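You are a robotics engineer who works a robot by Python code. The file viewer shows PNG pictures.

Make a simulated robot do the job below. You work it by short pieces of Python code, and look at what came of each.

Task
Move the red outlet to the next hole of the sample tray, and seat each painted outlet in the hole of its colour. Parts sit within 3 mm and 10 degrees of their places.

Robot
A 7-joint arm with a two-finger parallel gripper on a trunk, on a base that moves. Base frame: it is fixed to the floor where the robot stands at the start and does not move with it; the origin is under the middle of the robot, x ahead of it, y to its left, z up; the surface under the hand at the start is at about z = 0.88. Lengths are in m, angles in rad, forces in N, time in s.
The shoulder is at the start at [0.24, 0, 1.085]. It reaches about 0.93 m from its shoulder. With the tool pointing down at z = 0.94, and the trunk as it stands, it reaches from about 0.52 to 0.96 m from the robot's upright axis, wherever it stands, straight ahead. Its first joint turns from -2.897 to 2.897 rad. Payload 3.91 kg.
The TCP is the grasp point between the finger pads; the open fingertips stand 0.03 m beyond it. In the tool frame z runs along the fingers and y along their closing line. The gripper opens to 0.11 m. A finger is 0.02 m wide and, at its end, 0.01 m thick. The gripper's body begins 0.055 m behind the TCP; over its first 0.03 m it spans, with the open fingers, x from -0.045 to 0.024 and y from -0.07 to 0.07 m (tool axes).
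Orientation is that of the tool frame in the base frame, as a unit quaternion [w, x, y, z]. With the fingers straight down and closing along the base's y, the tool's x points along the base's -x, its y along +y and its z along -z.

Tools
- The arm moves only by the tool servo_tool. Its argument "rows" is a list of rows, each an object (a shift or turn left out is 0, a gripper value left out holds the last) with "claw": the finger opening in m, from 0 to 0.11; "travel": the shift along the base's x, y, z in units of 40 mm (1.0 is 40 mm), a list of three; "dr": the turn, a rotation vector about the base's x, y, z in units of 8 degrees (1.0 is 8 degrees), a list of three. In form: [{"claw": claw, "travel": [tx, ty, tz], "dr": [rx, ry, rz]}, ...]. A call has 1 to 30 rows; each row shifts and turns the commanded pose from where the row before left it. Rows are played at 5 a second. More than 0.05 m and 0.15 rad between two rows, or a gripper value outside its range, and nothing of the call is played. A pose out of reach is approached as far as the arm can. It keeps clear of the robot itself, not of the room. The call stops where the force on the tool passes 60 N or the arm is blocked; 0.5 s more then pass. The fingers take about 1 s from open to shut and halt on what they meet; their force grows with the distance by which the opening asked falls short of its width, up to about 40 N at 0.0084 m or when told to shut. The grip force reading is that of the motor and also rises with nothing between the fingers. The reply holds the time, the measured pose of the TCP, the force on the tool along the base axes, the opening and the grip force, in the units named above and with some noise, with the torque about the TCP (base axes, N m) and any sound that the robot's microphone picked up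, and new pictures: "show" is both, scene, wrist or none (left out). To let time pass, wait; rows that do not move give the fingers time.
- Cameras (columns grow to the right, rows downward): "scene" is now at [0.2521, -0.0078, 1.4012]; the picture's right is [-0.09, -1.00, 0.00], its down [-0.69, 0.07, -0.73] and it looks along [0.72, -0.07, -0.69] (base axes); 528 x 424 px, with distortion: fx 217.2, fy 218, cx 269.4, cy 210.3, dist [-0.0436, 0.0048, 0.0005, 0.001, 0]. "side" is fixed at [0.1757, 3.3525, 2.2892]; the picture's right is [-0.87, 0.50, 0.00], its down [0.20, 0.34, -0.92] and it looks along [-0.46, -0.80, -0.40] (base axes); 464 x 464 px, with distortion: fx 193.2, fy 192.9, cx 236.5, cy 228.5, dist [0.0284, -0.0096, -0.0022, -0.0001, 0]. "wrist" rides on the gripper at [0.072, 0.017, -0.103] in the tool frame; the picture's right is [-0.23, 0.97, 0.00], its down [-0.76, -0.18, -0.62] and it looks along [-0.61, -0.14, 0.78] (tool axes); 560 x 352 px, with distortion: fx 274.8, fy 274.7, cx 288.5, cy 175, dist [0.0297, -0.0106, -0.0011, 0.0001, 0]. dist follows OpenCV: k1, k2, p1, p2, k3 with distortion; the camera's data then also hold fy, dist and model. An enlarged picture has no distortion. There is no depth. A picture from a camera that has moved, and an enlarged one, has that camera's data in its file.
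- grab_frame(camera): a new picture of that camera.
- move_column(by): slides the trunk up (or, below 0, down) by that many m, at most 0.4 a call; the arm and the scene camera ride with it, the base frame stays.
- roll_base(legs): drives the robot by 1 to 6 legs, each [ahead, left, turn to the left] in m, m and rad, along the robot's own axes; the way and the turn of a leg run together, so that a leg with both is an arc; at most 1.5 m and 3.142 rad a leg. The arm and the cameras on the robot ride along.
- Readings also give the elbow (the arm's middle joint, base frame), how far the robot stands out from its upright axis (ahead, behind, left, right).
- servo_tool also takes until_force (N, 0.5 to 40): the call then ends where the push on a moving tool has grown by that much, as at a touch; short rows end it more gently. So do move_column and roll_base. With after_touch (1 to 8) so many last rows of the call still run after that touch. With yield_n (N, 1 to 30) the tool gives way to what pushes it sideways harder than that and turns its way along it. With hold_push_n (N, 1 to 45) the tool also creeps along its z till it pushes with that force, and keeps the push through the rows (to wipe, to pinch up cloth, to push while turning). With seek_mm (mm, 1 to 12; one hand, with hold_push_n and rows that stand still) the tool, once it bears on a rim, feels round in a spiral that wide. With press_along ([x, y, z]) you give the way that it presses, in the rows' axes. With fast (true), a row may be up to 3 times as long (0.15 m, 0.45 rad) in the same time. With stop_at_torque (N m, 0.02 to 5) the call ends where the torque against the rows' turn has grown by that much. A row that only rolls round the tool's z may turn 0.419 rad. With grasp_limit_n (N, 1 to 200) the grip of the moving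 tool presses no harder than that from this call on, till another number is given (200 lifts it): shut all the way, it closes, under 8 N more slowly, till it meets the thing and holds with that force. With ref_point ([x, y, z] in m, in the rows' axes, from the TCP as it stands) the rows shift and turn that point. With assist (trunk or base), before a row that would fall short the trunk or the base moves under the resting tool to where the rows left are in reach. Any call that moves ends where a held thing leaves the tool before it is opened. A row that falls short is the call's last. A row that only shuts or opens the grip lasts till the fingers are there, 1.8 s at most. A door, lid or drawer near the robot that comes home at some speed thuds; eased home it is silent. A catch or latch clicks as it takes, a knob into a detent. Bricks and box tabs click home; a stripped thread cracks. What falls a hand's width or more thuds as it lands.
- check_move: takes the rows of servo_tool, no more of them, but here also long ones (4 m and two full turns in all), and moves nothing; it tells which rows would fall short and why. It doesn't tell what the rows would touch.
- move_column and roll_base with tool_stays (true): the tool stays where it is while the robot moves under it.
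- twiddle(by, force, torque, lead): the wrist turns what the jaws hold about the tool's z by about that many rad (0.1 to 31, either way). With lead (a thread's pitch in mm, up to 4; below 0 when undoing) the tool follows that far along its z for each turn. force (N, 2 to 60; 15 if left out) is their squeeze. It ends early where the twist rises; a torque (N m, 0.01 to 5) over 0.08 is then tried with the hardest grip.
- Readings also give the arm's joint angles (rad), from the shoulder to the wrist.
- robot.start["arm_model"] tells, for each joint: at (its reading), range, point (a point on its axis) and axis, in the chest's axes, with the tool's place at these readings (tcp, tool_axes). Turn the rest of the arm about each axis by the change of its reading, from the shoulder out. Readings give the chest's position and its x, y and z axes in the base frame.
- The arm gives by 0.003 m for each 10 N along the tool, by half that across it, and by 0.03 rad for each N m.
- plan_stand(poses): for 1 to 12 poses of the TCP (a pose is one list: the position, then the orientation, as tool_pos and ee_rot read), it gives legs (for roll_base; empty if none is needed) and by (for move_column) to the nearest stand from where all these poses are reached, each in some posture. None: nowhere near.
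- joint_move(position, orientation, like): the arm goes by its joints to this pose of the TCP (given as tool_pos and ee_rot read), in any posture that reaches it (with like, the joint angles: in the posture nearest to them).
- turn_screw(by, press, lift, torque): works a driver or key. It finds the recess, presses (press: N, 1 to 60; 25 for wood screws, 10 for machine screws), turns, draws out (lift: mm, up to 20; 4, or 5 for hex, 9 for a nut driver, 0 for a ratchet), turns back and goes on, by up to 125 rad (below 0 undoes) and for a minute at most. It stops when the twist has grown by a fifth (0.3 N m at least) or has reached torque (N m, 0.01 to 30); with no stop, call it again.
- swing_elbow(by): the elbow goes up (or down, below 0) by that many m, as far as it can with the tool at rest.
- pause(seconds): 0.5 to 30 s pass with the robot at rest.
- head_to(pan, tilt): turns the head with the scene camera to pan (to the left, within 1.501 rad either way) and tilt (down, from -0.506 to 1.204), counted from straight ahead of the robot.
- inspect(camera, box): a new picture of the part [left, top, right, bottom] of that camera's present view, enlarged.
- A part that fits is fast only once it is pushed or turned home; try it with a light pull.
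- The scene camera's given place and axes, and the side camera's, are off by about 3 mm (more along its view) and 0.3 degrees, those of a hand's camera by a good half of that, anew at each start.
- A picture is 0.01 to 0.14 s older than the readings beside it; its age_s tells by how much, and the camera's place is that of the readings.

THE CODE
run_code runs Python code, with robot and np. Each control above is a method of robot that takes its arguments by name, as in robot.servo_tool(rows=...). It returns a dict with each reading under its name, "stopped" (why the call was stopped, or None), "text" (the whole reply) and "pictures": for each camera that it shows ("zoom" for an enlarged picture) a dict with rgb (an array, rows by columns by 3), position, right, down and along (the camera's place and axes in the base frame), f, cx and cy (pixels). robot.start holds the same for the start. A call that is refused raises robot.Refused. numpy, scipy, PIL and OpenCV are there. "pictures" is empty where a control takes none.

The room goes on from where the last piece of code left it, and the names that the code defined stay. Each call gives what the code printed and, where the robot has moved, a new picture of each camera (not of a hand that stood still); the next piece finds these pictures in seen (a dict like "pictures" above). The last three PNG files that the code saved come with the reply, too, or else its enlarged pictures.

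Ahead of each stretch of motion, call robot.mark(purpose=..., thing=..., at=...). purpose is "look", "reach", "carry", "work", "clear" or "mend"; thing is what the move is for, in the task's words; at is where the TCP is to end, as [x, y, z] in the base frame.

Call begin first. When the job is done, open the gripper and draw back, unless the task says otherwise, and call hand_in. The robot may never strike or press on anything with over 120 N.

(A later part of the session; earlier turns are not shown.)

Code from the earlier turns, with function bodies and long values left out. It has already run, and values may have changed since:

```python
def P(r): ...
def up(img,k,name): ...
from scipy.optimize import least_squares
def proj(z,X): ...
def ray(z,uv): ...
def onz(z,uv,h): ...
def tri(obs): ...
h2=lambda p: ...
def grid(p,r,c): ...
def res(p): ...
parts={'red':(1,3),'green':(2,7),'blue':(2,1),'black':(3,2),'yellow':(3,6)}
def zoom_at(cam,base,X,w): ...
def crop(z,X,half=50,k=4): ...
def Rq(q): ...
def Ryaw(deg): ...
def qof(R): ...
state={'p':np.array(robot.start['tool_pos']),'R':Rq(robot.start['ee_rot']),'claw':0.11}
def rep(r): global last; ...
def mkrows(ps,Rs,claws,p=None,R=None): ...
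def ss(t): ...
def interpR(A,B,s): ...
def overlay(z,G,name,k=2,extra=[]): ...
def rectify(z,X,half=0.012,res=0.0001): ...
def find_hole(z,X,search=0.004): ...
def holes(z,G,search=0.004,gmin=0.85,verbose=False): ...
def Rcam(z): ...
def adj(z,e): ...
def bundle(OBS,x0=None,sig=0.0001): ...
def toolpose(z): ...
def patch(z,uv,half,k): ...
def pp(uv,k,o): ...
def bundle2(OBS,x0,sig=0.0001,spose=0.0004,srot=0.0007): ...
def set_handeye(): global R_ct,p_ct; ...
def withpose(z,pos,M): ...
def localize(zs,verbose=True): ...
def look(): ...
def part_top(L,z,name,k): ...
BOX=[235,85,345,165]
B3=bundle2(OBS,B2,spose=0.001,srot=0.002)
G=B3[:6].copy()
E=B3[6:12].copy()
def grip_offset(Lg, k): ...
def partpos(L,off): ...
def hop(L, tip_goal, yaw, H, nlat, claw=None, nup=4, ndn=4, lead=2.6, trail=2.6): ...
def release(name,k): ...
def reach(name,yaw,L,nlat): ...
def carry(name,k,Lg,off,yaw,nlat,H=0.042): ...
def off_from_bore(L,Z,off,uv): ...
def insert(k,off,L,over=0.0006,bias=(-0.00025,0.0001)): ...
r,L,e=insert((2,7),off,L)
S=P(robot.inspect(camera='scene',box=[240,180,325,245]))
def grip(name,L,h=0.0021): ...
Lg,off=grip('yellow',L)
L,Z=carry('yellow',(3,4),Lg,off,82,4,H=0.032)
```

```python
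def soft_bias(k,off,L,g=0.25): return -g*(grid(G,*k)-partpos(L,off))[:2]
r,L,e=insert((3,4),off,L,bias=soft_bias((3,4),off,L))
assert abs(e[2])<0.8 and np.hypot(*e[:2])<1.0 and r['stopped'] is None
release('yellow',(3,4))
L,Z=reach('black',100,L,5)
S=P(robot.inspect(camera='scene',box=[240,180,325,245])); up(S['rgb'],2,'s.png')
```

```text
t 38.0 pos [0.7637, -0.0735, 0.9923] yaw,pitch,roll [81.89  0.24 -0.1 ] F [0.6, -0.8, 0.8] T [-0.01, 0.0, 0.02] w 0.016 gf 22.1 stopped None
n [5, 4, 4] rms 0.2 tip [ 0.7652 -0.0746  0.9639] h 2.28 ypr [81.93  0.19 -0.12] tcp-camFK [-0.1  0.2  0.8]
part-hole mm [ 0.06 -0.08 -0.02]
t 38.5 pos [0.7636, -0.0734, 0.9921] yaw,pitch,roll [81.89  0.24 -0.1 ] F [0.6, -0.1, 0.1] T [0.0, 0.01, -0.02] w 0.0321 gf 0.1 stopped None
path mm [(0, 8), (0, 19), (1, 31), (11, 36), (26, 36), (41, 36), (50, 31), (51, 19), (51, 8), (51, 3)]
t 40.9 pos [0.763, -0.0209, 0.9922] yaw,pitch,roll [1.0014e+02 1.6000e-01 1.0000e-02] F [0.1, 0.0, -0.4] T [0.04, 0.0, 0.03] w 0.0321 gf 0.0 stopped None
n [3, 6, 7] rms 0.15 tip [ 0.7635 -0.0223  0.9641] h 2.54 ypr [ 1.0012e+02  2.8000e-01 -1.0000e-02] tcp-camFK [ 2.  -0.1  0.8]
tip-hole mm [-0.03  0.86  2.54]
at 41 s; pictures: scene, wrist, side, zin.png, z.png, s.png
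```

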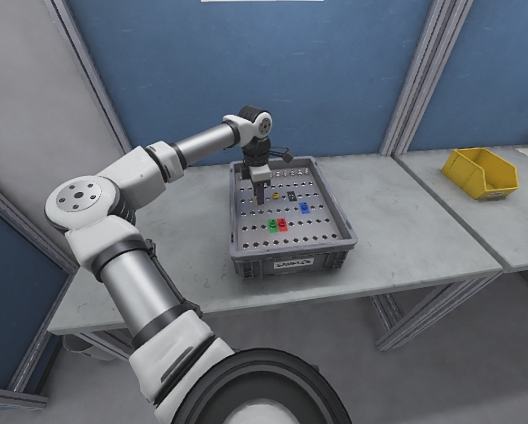

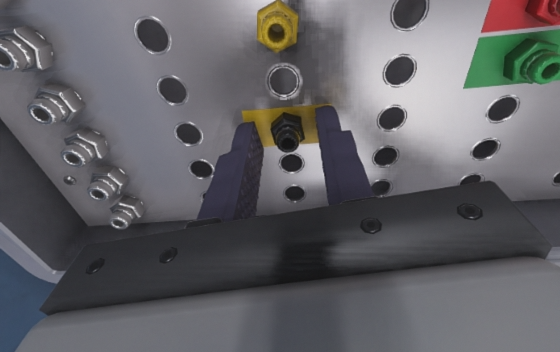

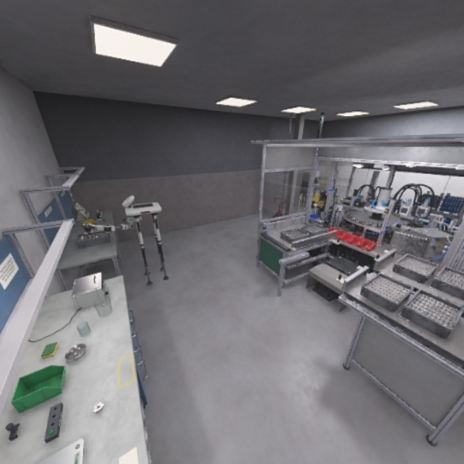

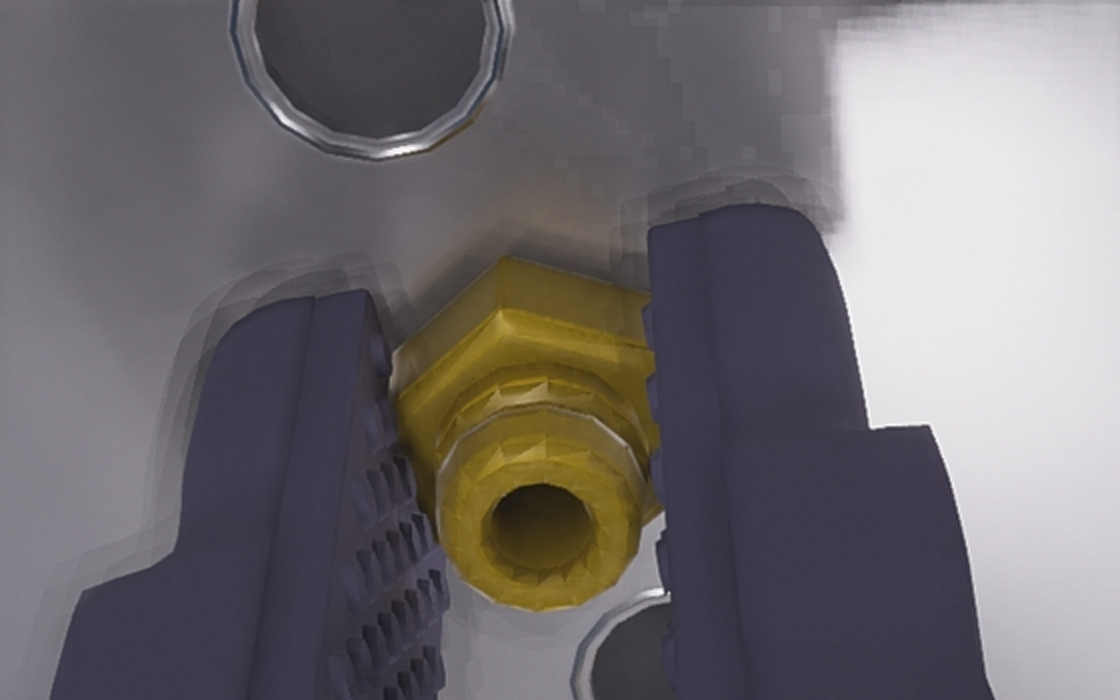

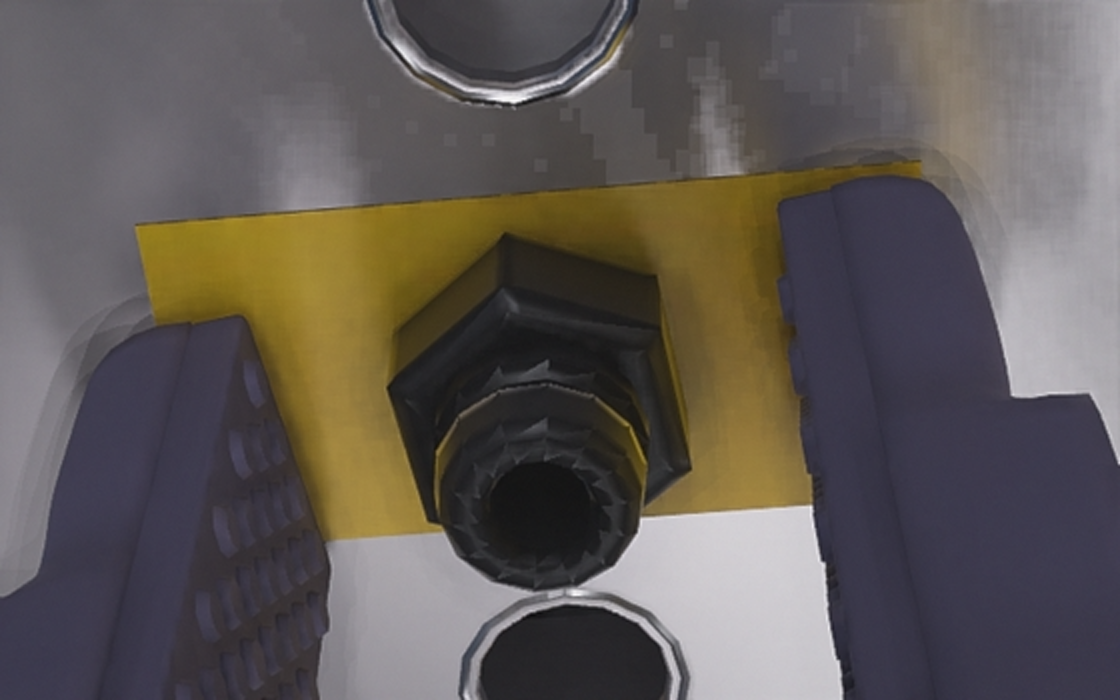

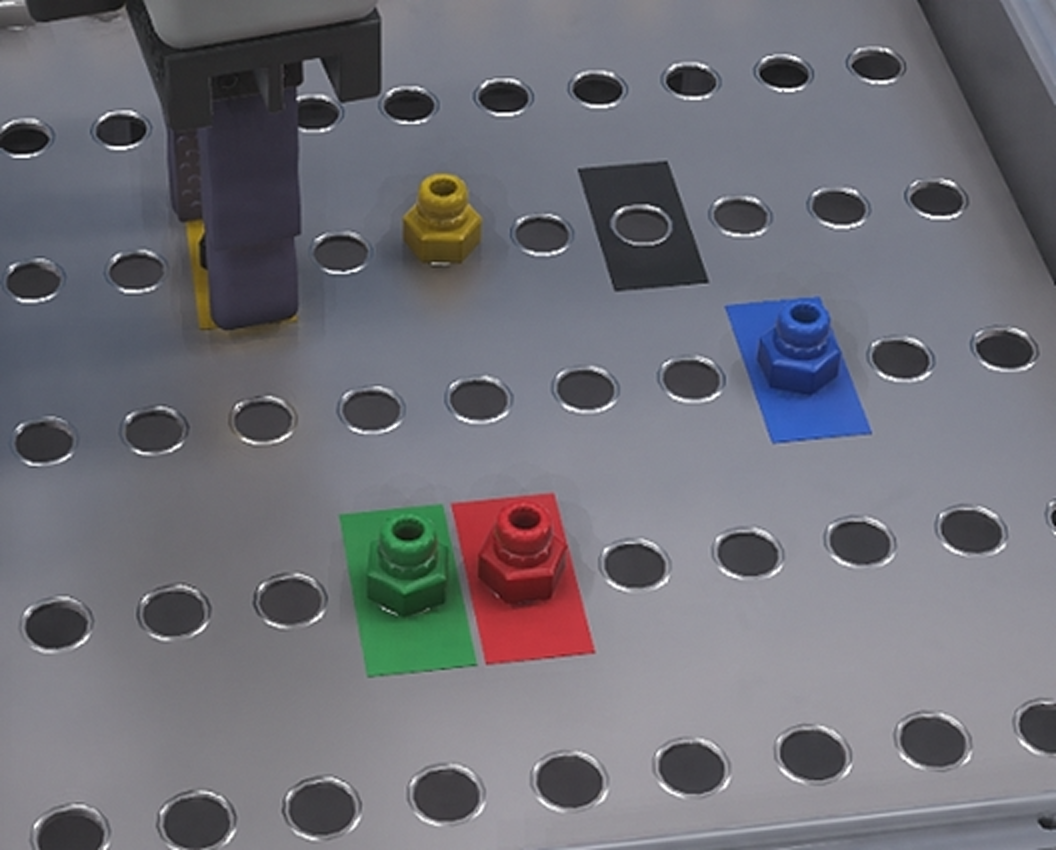

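```python
Lg,off=grip('black',L)
L,Z=carry('black',(3,6),Lg,off,100,7,H=0.044)
```

```text
t 42.2 pos [0.7619, -0.0215, 0.9926] yaw,pitch,roll [1.0014e+02 1.6000e-01 1.0000e-02] F [-0.1, 1.0, -0.2] T [0.01, 0.01, 0.03] w 0.0159 gf 21.9 stopped None
n [3, 6, 6] rms 0.17 tip [ 0.7636 -0.0233  0.964 ] h 2.41 ypr [ 1.0015e+02  2.9000e-01 -2.0000e-02] tcp-camFK [ 1.3  0.8 -0.2]
off [-0.09  0.02  2.41]
path mm [(0, 7), (0, 17), (0, 29), (6, 40), (20, 44), (40, 44), (62, 44), (82, 44), (96, 40), (102, 31), (102, 23), (102, 19)]
t 44.9 pos [0.7642, -0.1256, 1.0101] yaw,pitch,roll [1.0014e+02 1.6000e-01 1.0000e-02] F [-0.4, -0.6, -1.1] T [-0.03, 0.0, -0.01] w 0.0159 gf 22.0 stopped None
n [3, 5, 5] rms 0.16 tip [ 0.767  -0.1257  0.9805] h 18.93 ypr [ 1.0011e+02  2.7000e-01 -3.0000e-02] tcp-camFK [ 1.  -0.3  0.6]
part-hole mm [-0.1  -0.62 16.53]
at 45 s; pictures: scene, wrist, side, zg.png, z.png
```

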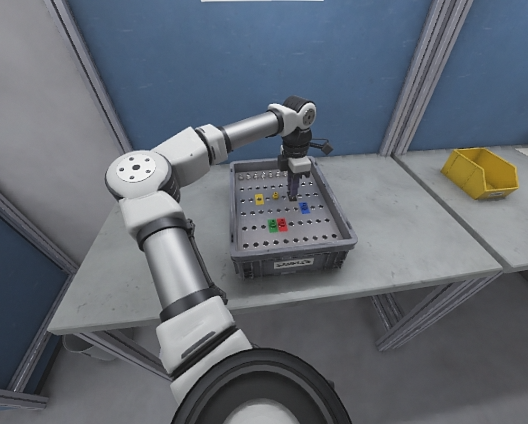

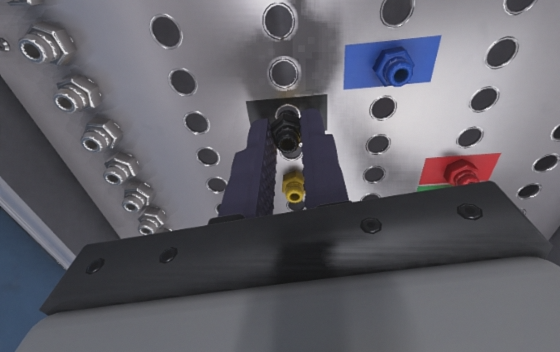

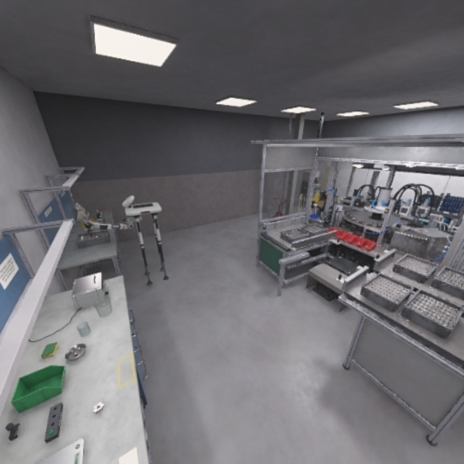

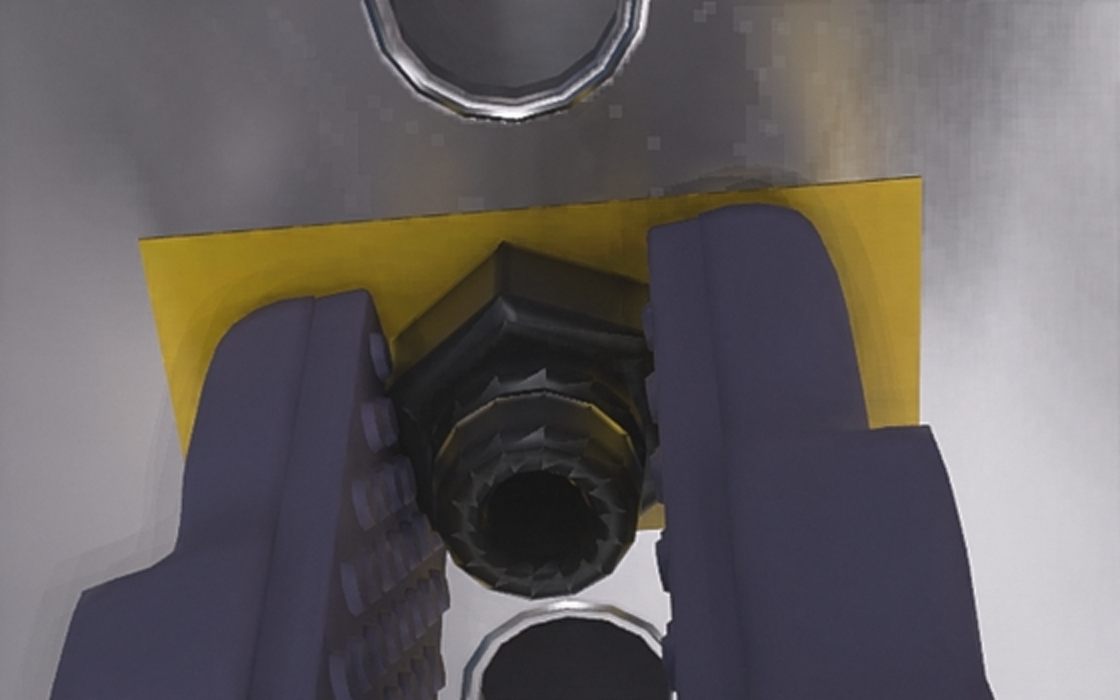

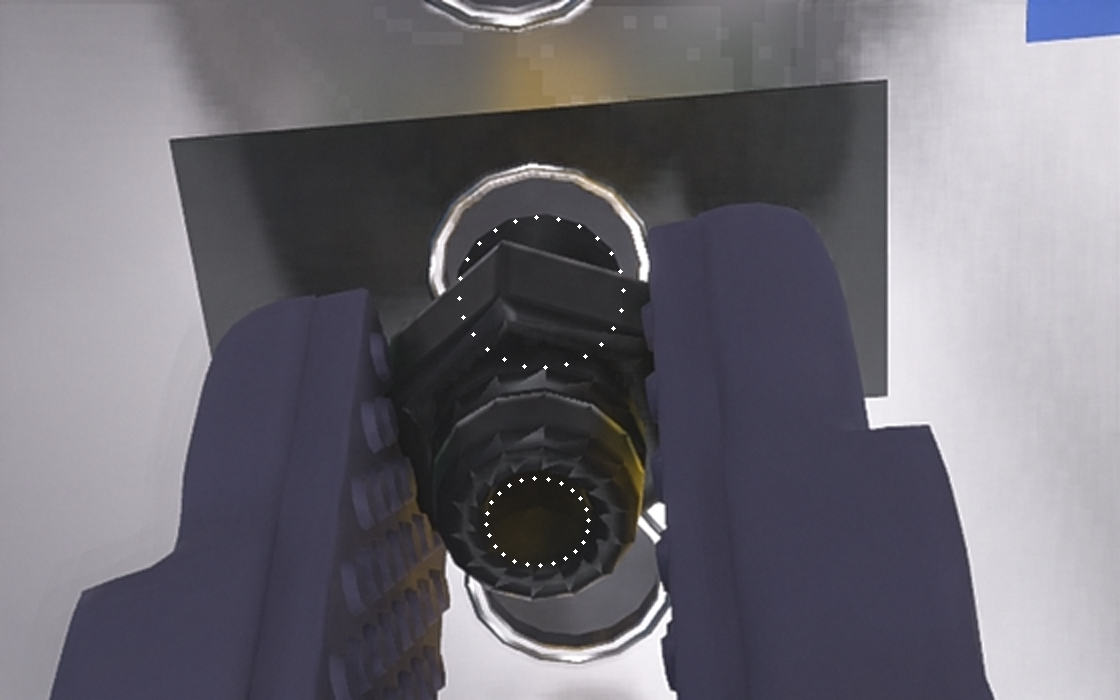

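```python
off=off_from_bore(L,Z,off,(538,518))
r,L,e=insert((3,6),off,L,bias=soft_bias((3,6),off,L))
assert abs(e[2])<0.8 and np.hypot(*e[:2])<1.0 and r['stopped'] is None
release('black',(3,6))
L,Z=reach('yellow',82,L,5)
S=P(robot.inspect(camera='scene',box=[240,180,325,245])); up(S['rgb'],2,'s.png')
```

```text
off [ 0.18 -0.07  2.41]
t 46.2 pos [0.7665, -0.1234, 0.9934] yaw,pitch,roll [1.0014e+02 1.6000e-01 1.0000e-02] F [0.4, 0.2, 1.8] T [-0.01, 0.02, -0.01] w 0.0159 gf 21.8 stopped None
n [3, 6, 6] rms 0.18 tip [ 0.7671 -0.1246  0.964 ] h 2.39 ypr [ 1.0016e+02  3.3000e-01 -1.0000e-02] tcp-camFK [ 1.  -0.6  0. ]
part-hole mm [-0.02  0.16 -0.01]
t 47.0 pos [0.7653, -0.123, 0.992] yaw,pitch,roll [1.0014e+02 1.6000e-01 1.0000e-02] F [0.2, 0.0, 0.7] T [0.03, 0.01, 0.03] w 0.0321 gf 0.1 stopped None
path mm [(0, 8), (0, 19), (1, 31), (10, 36), (25, 36), (40, 36), (50, 31), (51, 19), (51, 8), (51, 3)]
t 49.4 pos [0.7647, -0.0729, 0.9924] yaw,pitch,roll [8.213e+01 9.000e-02 8.000e-02] F [0.6, -0.5, -0.1] T [0.03, 0.01, 0.03] w 0.0322 gf 0.0 stopped None
n [4, 6, 4] rms 0.25 tip [ 0.7654 -0.0737  0.9641] h 2.56 ypr [ 8.209e+01  4.000e-02 -3.000e-02] tcp-camFK [1.7 0.1 1.3]
tip-hole mm [0.04 0.34 2.56]
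at 49 s; pictures: scene, wrist, side, zin.png, z.png, s.png
```

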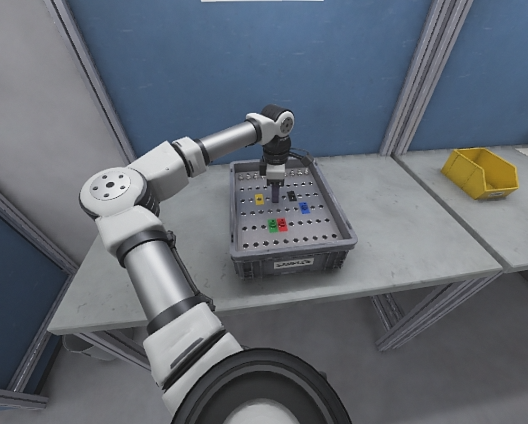

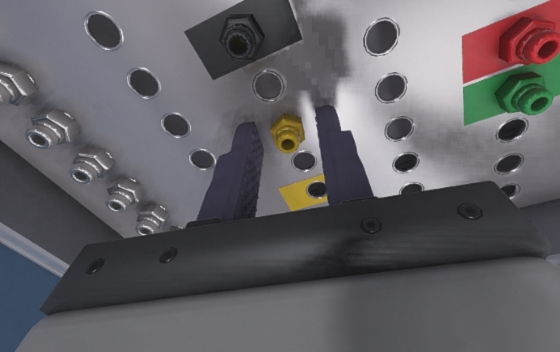

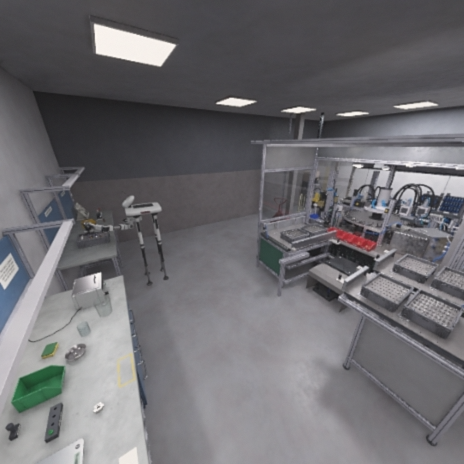

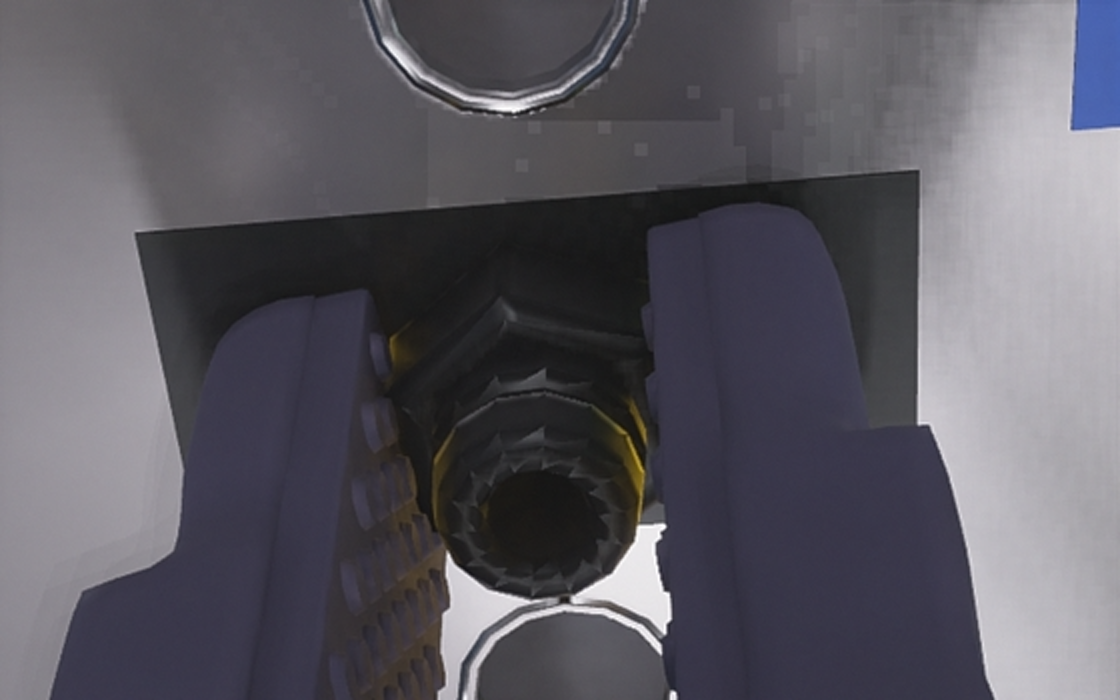

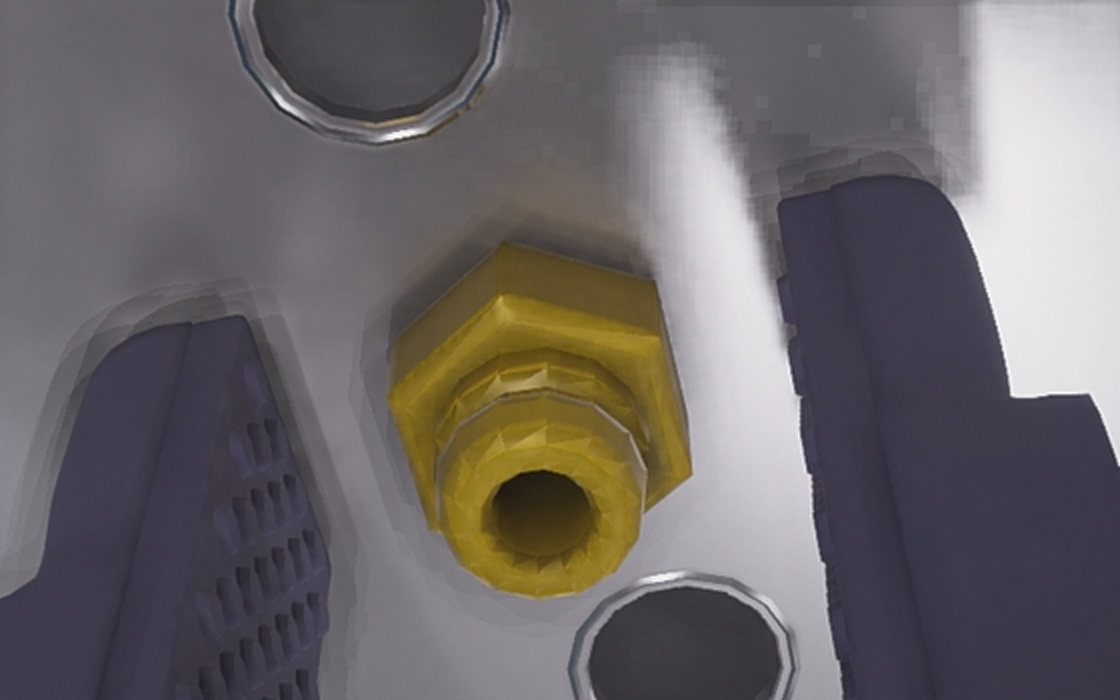

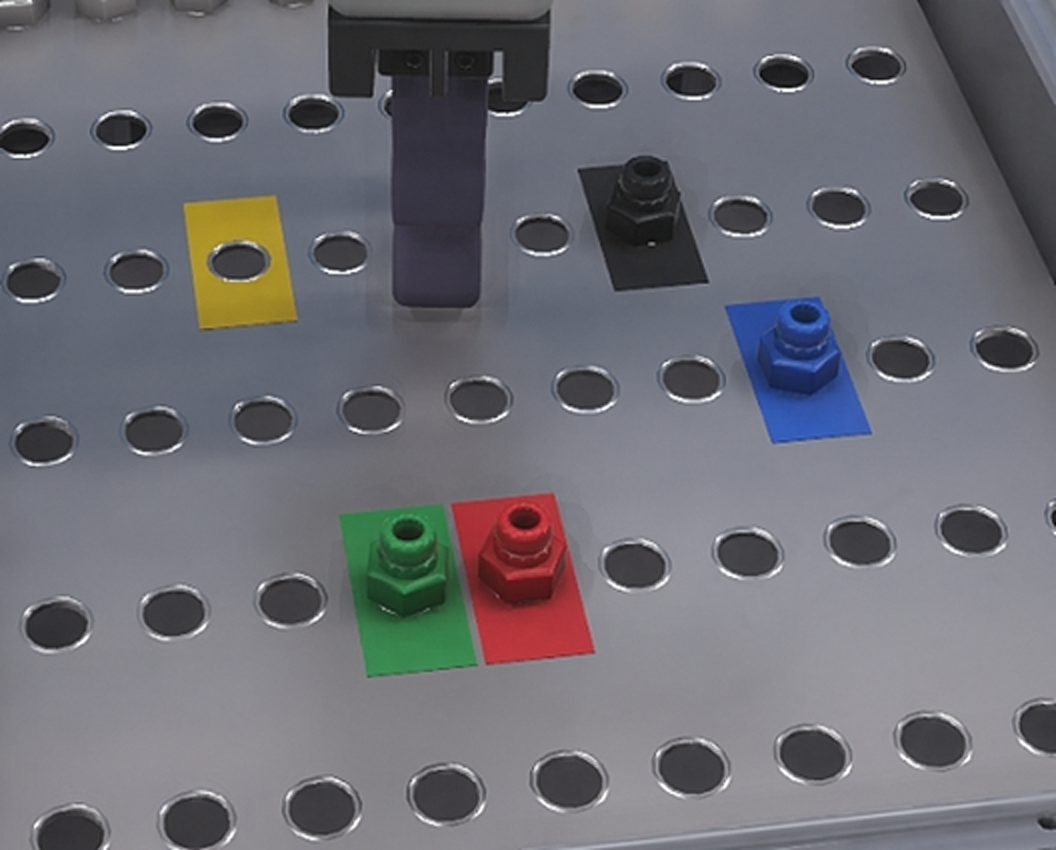

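```python
Lg,off=grip('yellow',L)
L,Z=carry('yellow',(3,2),Lg,off,82,4,H=0.032)
```

```text
t 50.6 pos [0.7647, -0.0728, 0.9923] yaw,pitch,roll [8.213e+01 9.000e-02 8.000e-02] F [1.1, -1.2, -0.4] T [-0.01, 0.01, -0.01] w 0.0159 gf 21.4 stopped None
n [4, 5, 3] rms 0.23 tip [ 0.7654 -0.0736  0.964 ] h 2.43 ypr [ 8.209e+01  8.000e-02 -1.000e-02] tcp-camFK [1.8 0.2 1.3]
off [ 0.47 -0.08  2.43]
path mm [(0, 6), (0, 13), (0, 22), (8, 29), (25, 32), (43, 30), (51, 25), (51, 21), (51, 19)]
t 52.7 pos [0.7625, -0.0216, 1.0082] yaw,pitch,roll [ 8.213e+01 -8.000e-02  9.000e-02] F [-0.6, -0.2, -0.4] T [-0.01, 0.0, 0.02] w 0.0159 gf 22.0 stopped None
n [5, 7, 3] rms 0.24 tip [ 0.7641 -0.0228  0.9805] h 18.88 ypr [ 8.207e+01 -4.000e-02 -1.000e-02] tcp-camFK [-0.1 -0.1 -0.3]
part-hole mm [ 0.72 -0.07 16.45]
at 53 s; pictures: scene, wrist, side, zg.png, z.png
```

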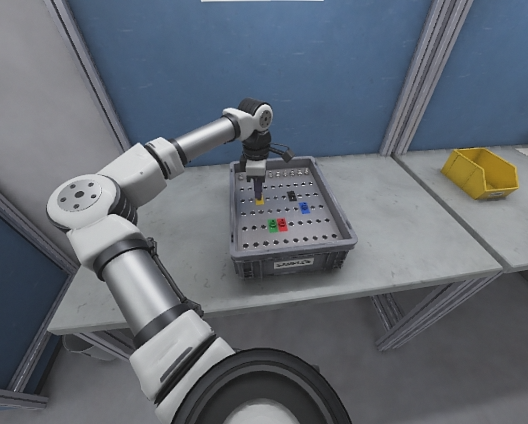

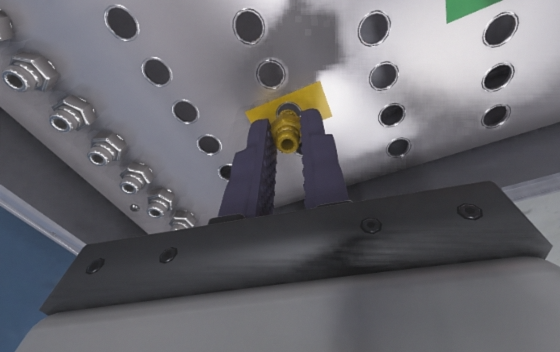

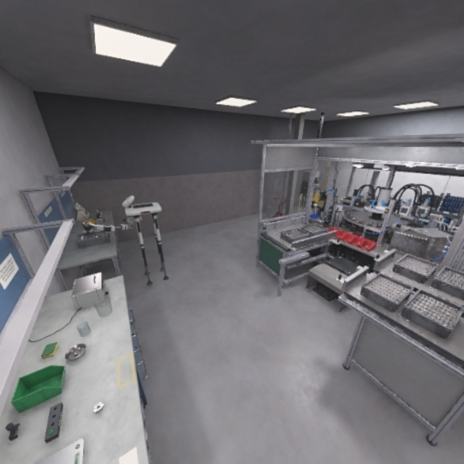

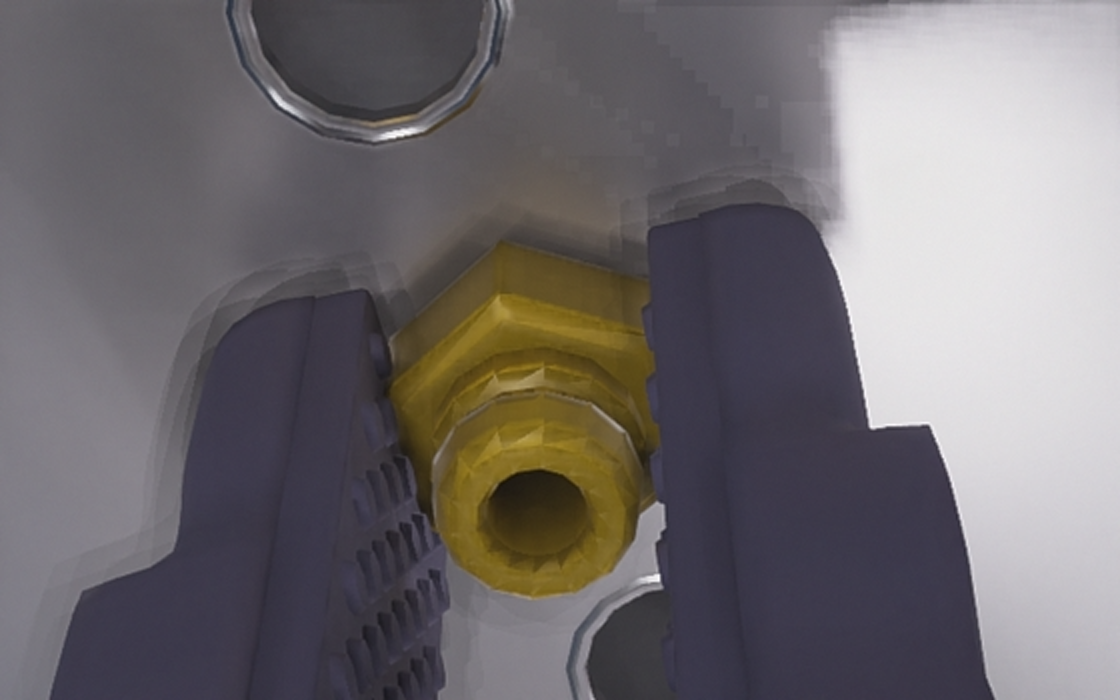

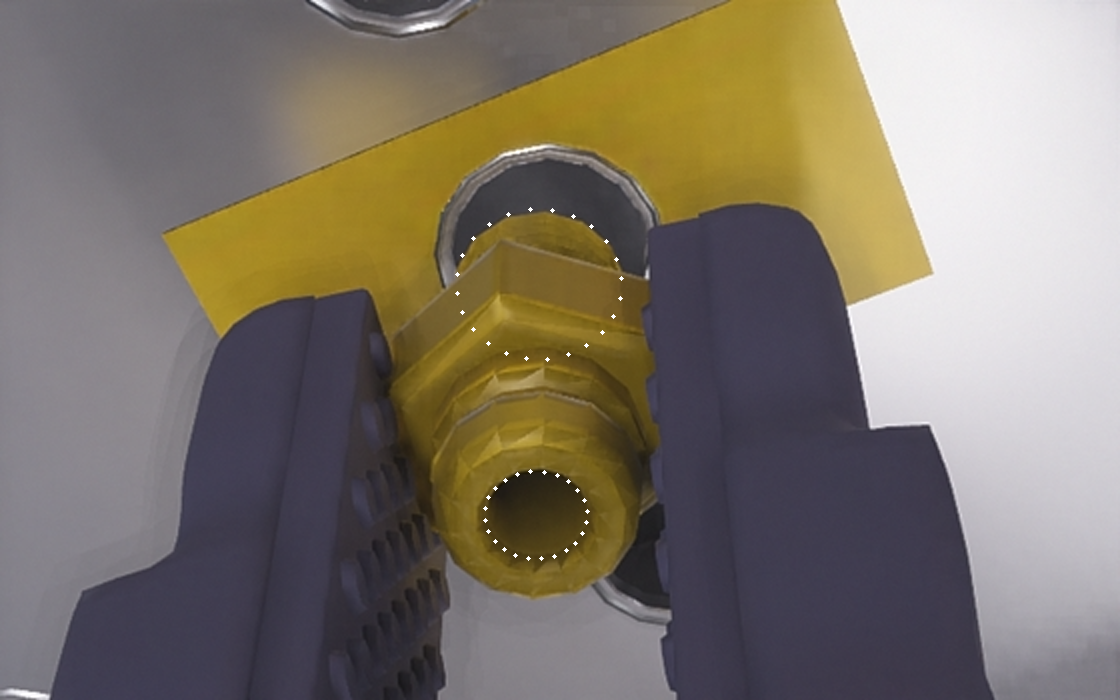

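```python
r,L,e=insert((3,2),off,L,bias=soft_bias((3,2),off,L))
assert abs(e[2])<0.8 and np.hypot(*e[:2])<1.0 and r['stopped'] is None
release('yellow',(3,2))
goal=np.array([0.70,-0.08,1.16]); robot.mark(purpose='clear',thing='sample tray',at=list(goal))
n=10; ts=np.arange(1,n+1)/n; pa=state['p']; d=goal-pa
ps=[pa+np.r_[d[:2]*ss((t-0.3)/0.7),d[2]*ss(t)] for t in ts]
cl=[0.032+(0.11-0.032)*ss((t-0.3)/0.5) for t in ts]
r=robot.servo_tool(rows=mkrows(ps,[state['R']]*n,cl)); rep(r); state.update(p=ps[-1])
SF=P(robot.inspect(camera='scene', box=[232,170,342,258])); up(SF['rgb'],2,'s.png')
WF=P(robot.inspect(camera='wrist', box=[160,0,420,163])); up(WF['rgb'],2,'z.png')
```

```text
t 54.0 pos [0.763, -0.0222, 0.9924] yaw,pitch,roll [8.213e+01 9.000e-02 8.000e-02] F [-0.1, 0.5, -0.7] T [0.02, 0.0, -0.02] w 0.0159 gf 22.0 stopped None
n [5, 6, 2] rms 0.23 tip [ 0.7635 -0.0229  0.9642] h 2.58 ypr [ 8.21e+01 -4.00e-02 -3.00e-02] tcp-camFK [1.  0.6 1.6]
part-hole mm [ 0.1  -0.23  0.14]
t 54.8 pos [0.763, -0.0223, 0.9924] yaw,pitch,roll [8.213e+01 9.000e-02 8.000e-02] F [0.5, 0.7, 0.1] T [-0.03, 0.0, 0.02] w 0.0319 gf 0.1 stopped None
t 57.1 pos [0.7008, -0.0791, 1.1619] yaw,pitch,roll [82.13 -0.1  -0.24] F [0.2, -0.7, -0.6] T [0.02, 0.01, 0.0] w 0.1097 gf 0.1 stopped None
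at 57 s; pictures: scene, wrist, side, zin.png, s.png, z.png
```

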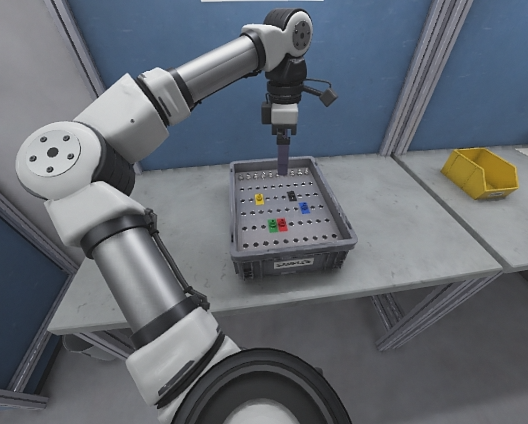

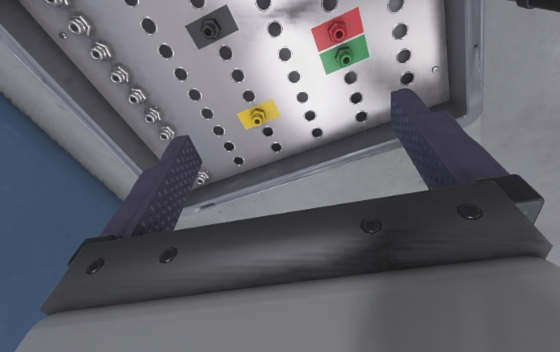

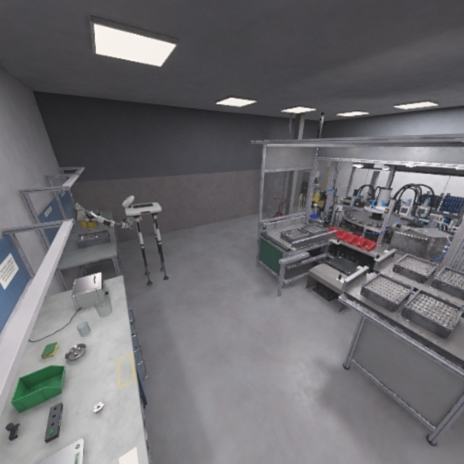

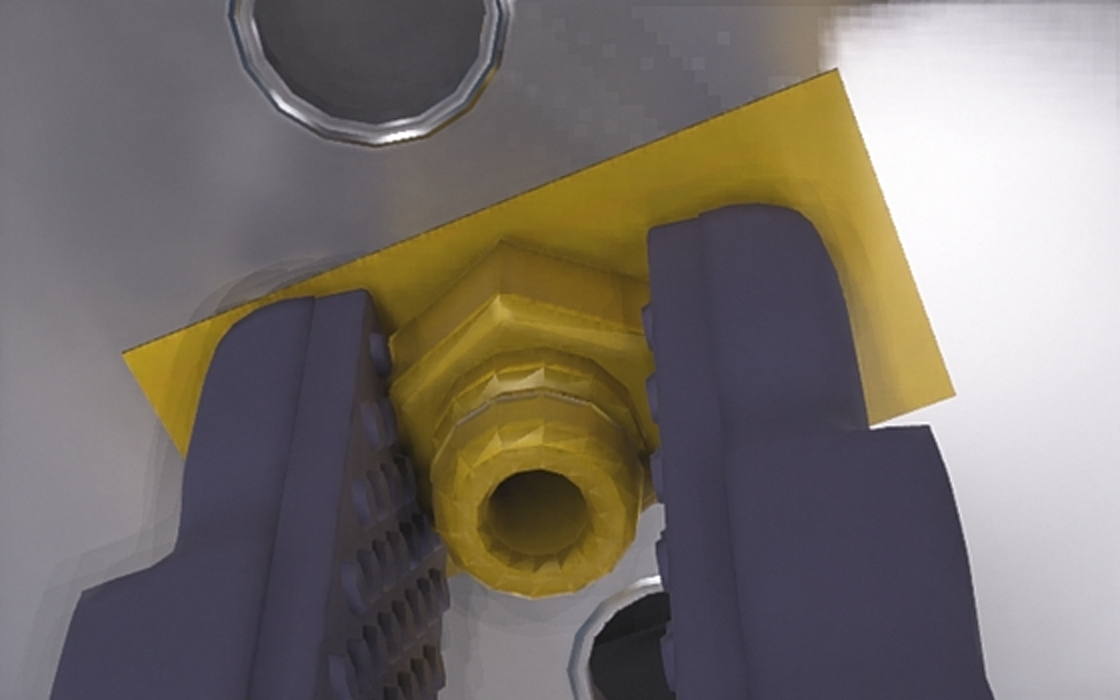

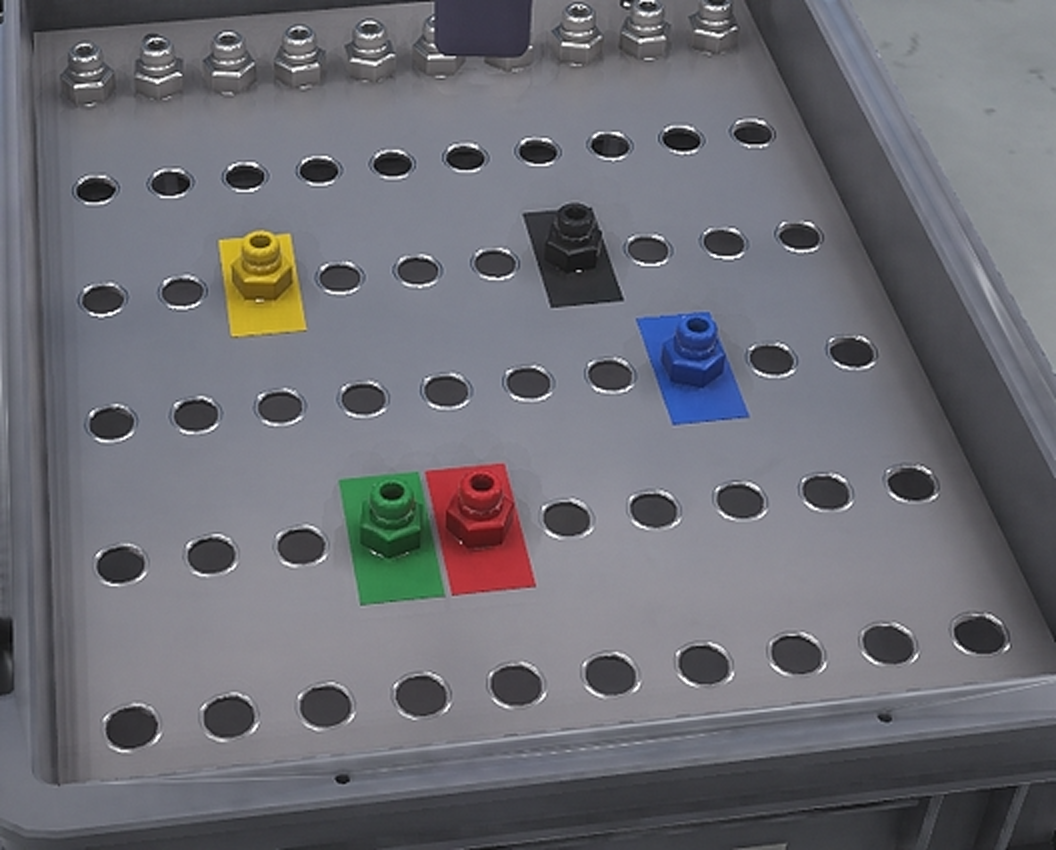

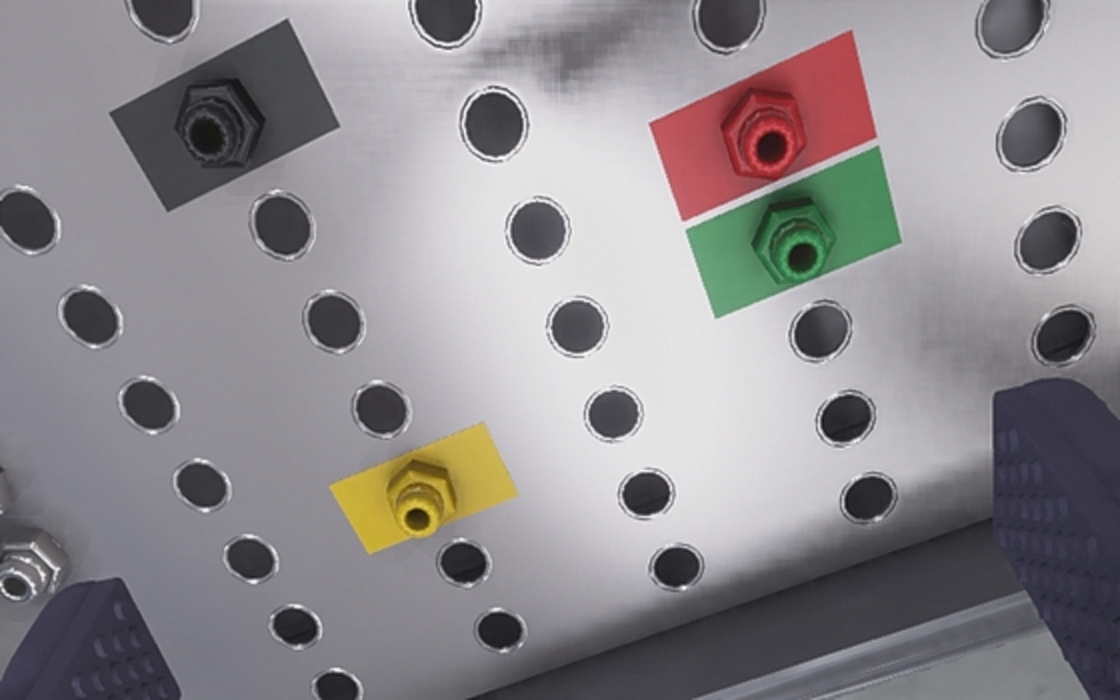

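```python
def fitcam(z,e0):
    H=holes(adj(z,e0),G,0.004,0.75)
    def res(q):
        zz=adj(z,q); return np.r_[np.concatenate([(proj(zz,grid(G,*k))-h['uv'])/0.2 for k,h in H.items()]),(q-e0)/0.003]
    f=least_squares(res,e0,loss='soft_l1',x_scale=0.001); print(len(H)); return adj(z,f.x)
sf=fitcam(SF,B3[12:18]); wf=fitcam(WF,E)
sp={'yellow':(260,241),'black':(575,213),'blue':(697,324),'green':(392,491),'red':(482,482)}
wp={'yellow':(417,518),'black':(204,135),'green':(802,258),'red':(771,146)}
for n,k in parts.items():
    print(n,k,'scene',((onz(sf,h2(sp[n]),G[2]+0.0175)-grid(G,*k))*1000).round(1), 'two views',((tri([(sf,h2(sp[n])),(wf,h2(wp[n]))])[0]-grid(G,*k))*1000).round(1) if n in wp else None)
```

```text
37
22
red (1, 4) scene [ 1.2 -0.6 17.5] two views [ 0.3 -0.5 18.4]
green (1, 3) scene [ 1.2 -0.6 17.5] two views [ 0.5 -0.4 18.4]
blue (2, 7) scene [ 0.4 -0.1 17.5] two views None
black (3, 6) scene [ 0.8 -0.1 17.5] two views [ 0.5 -0.2 17.7]
yellow (3, 2) scene [ 0.8 -0.4 17.5] two views [-0.  -0.4 18.1]
at 57 s; pictures: none, as the robot has not moved
```

Request:
hand_in()

```text
Handed in.
```

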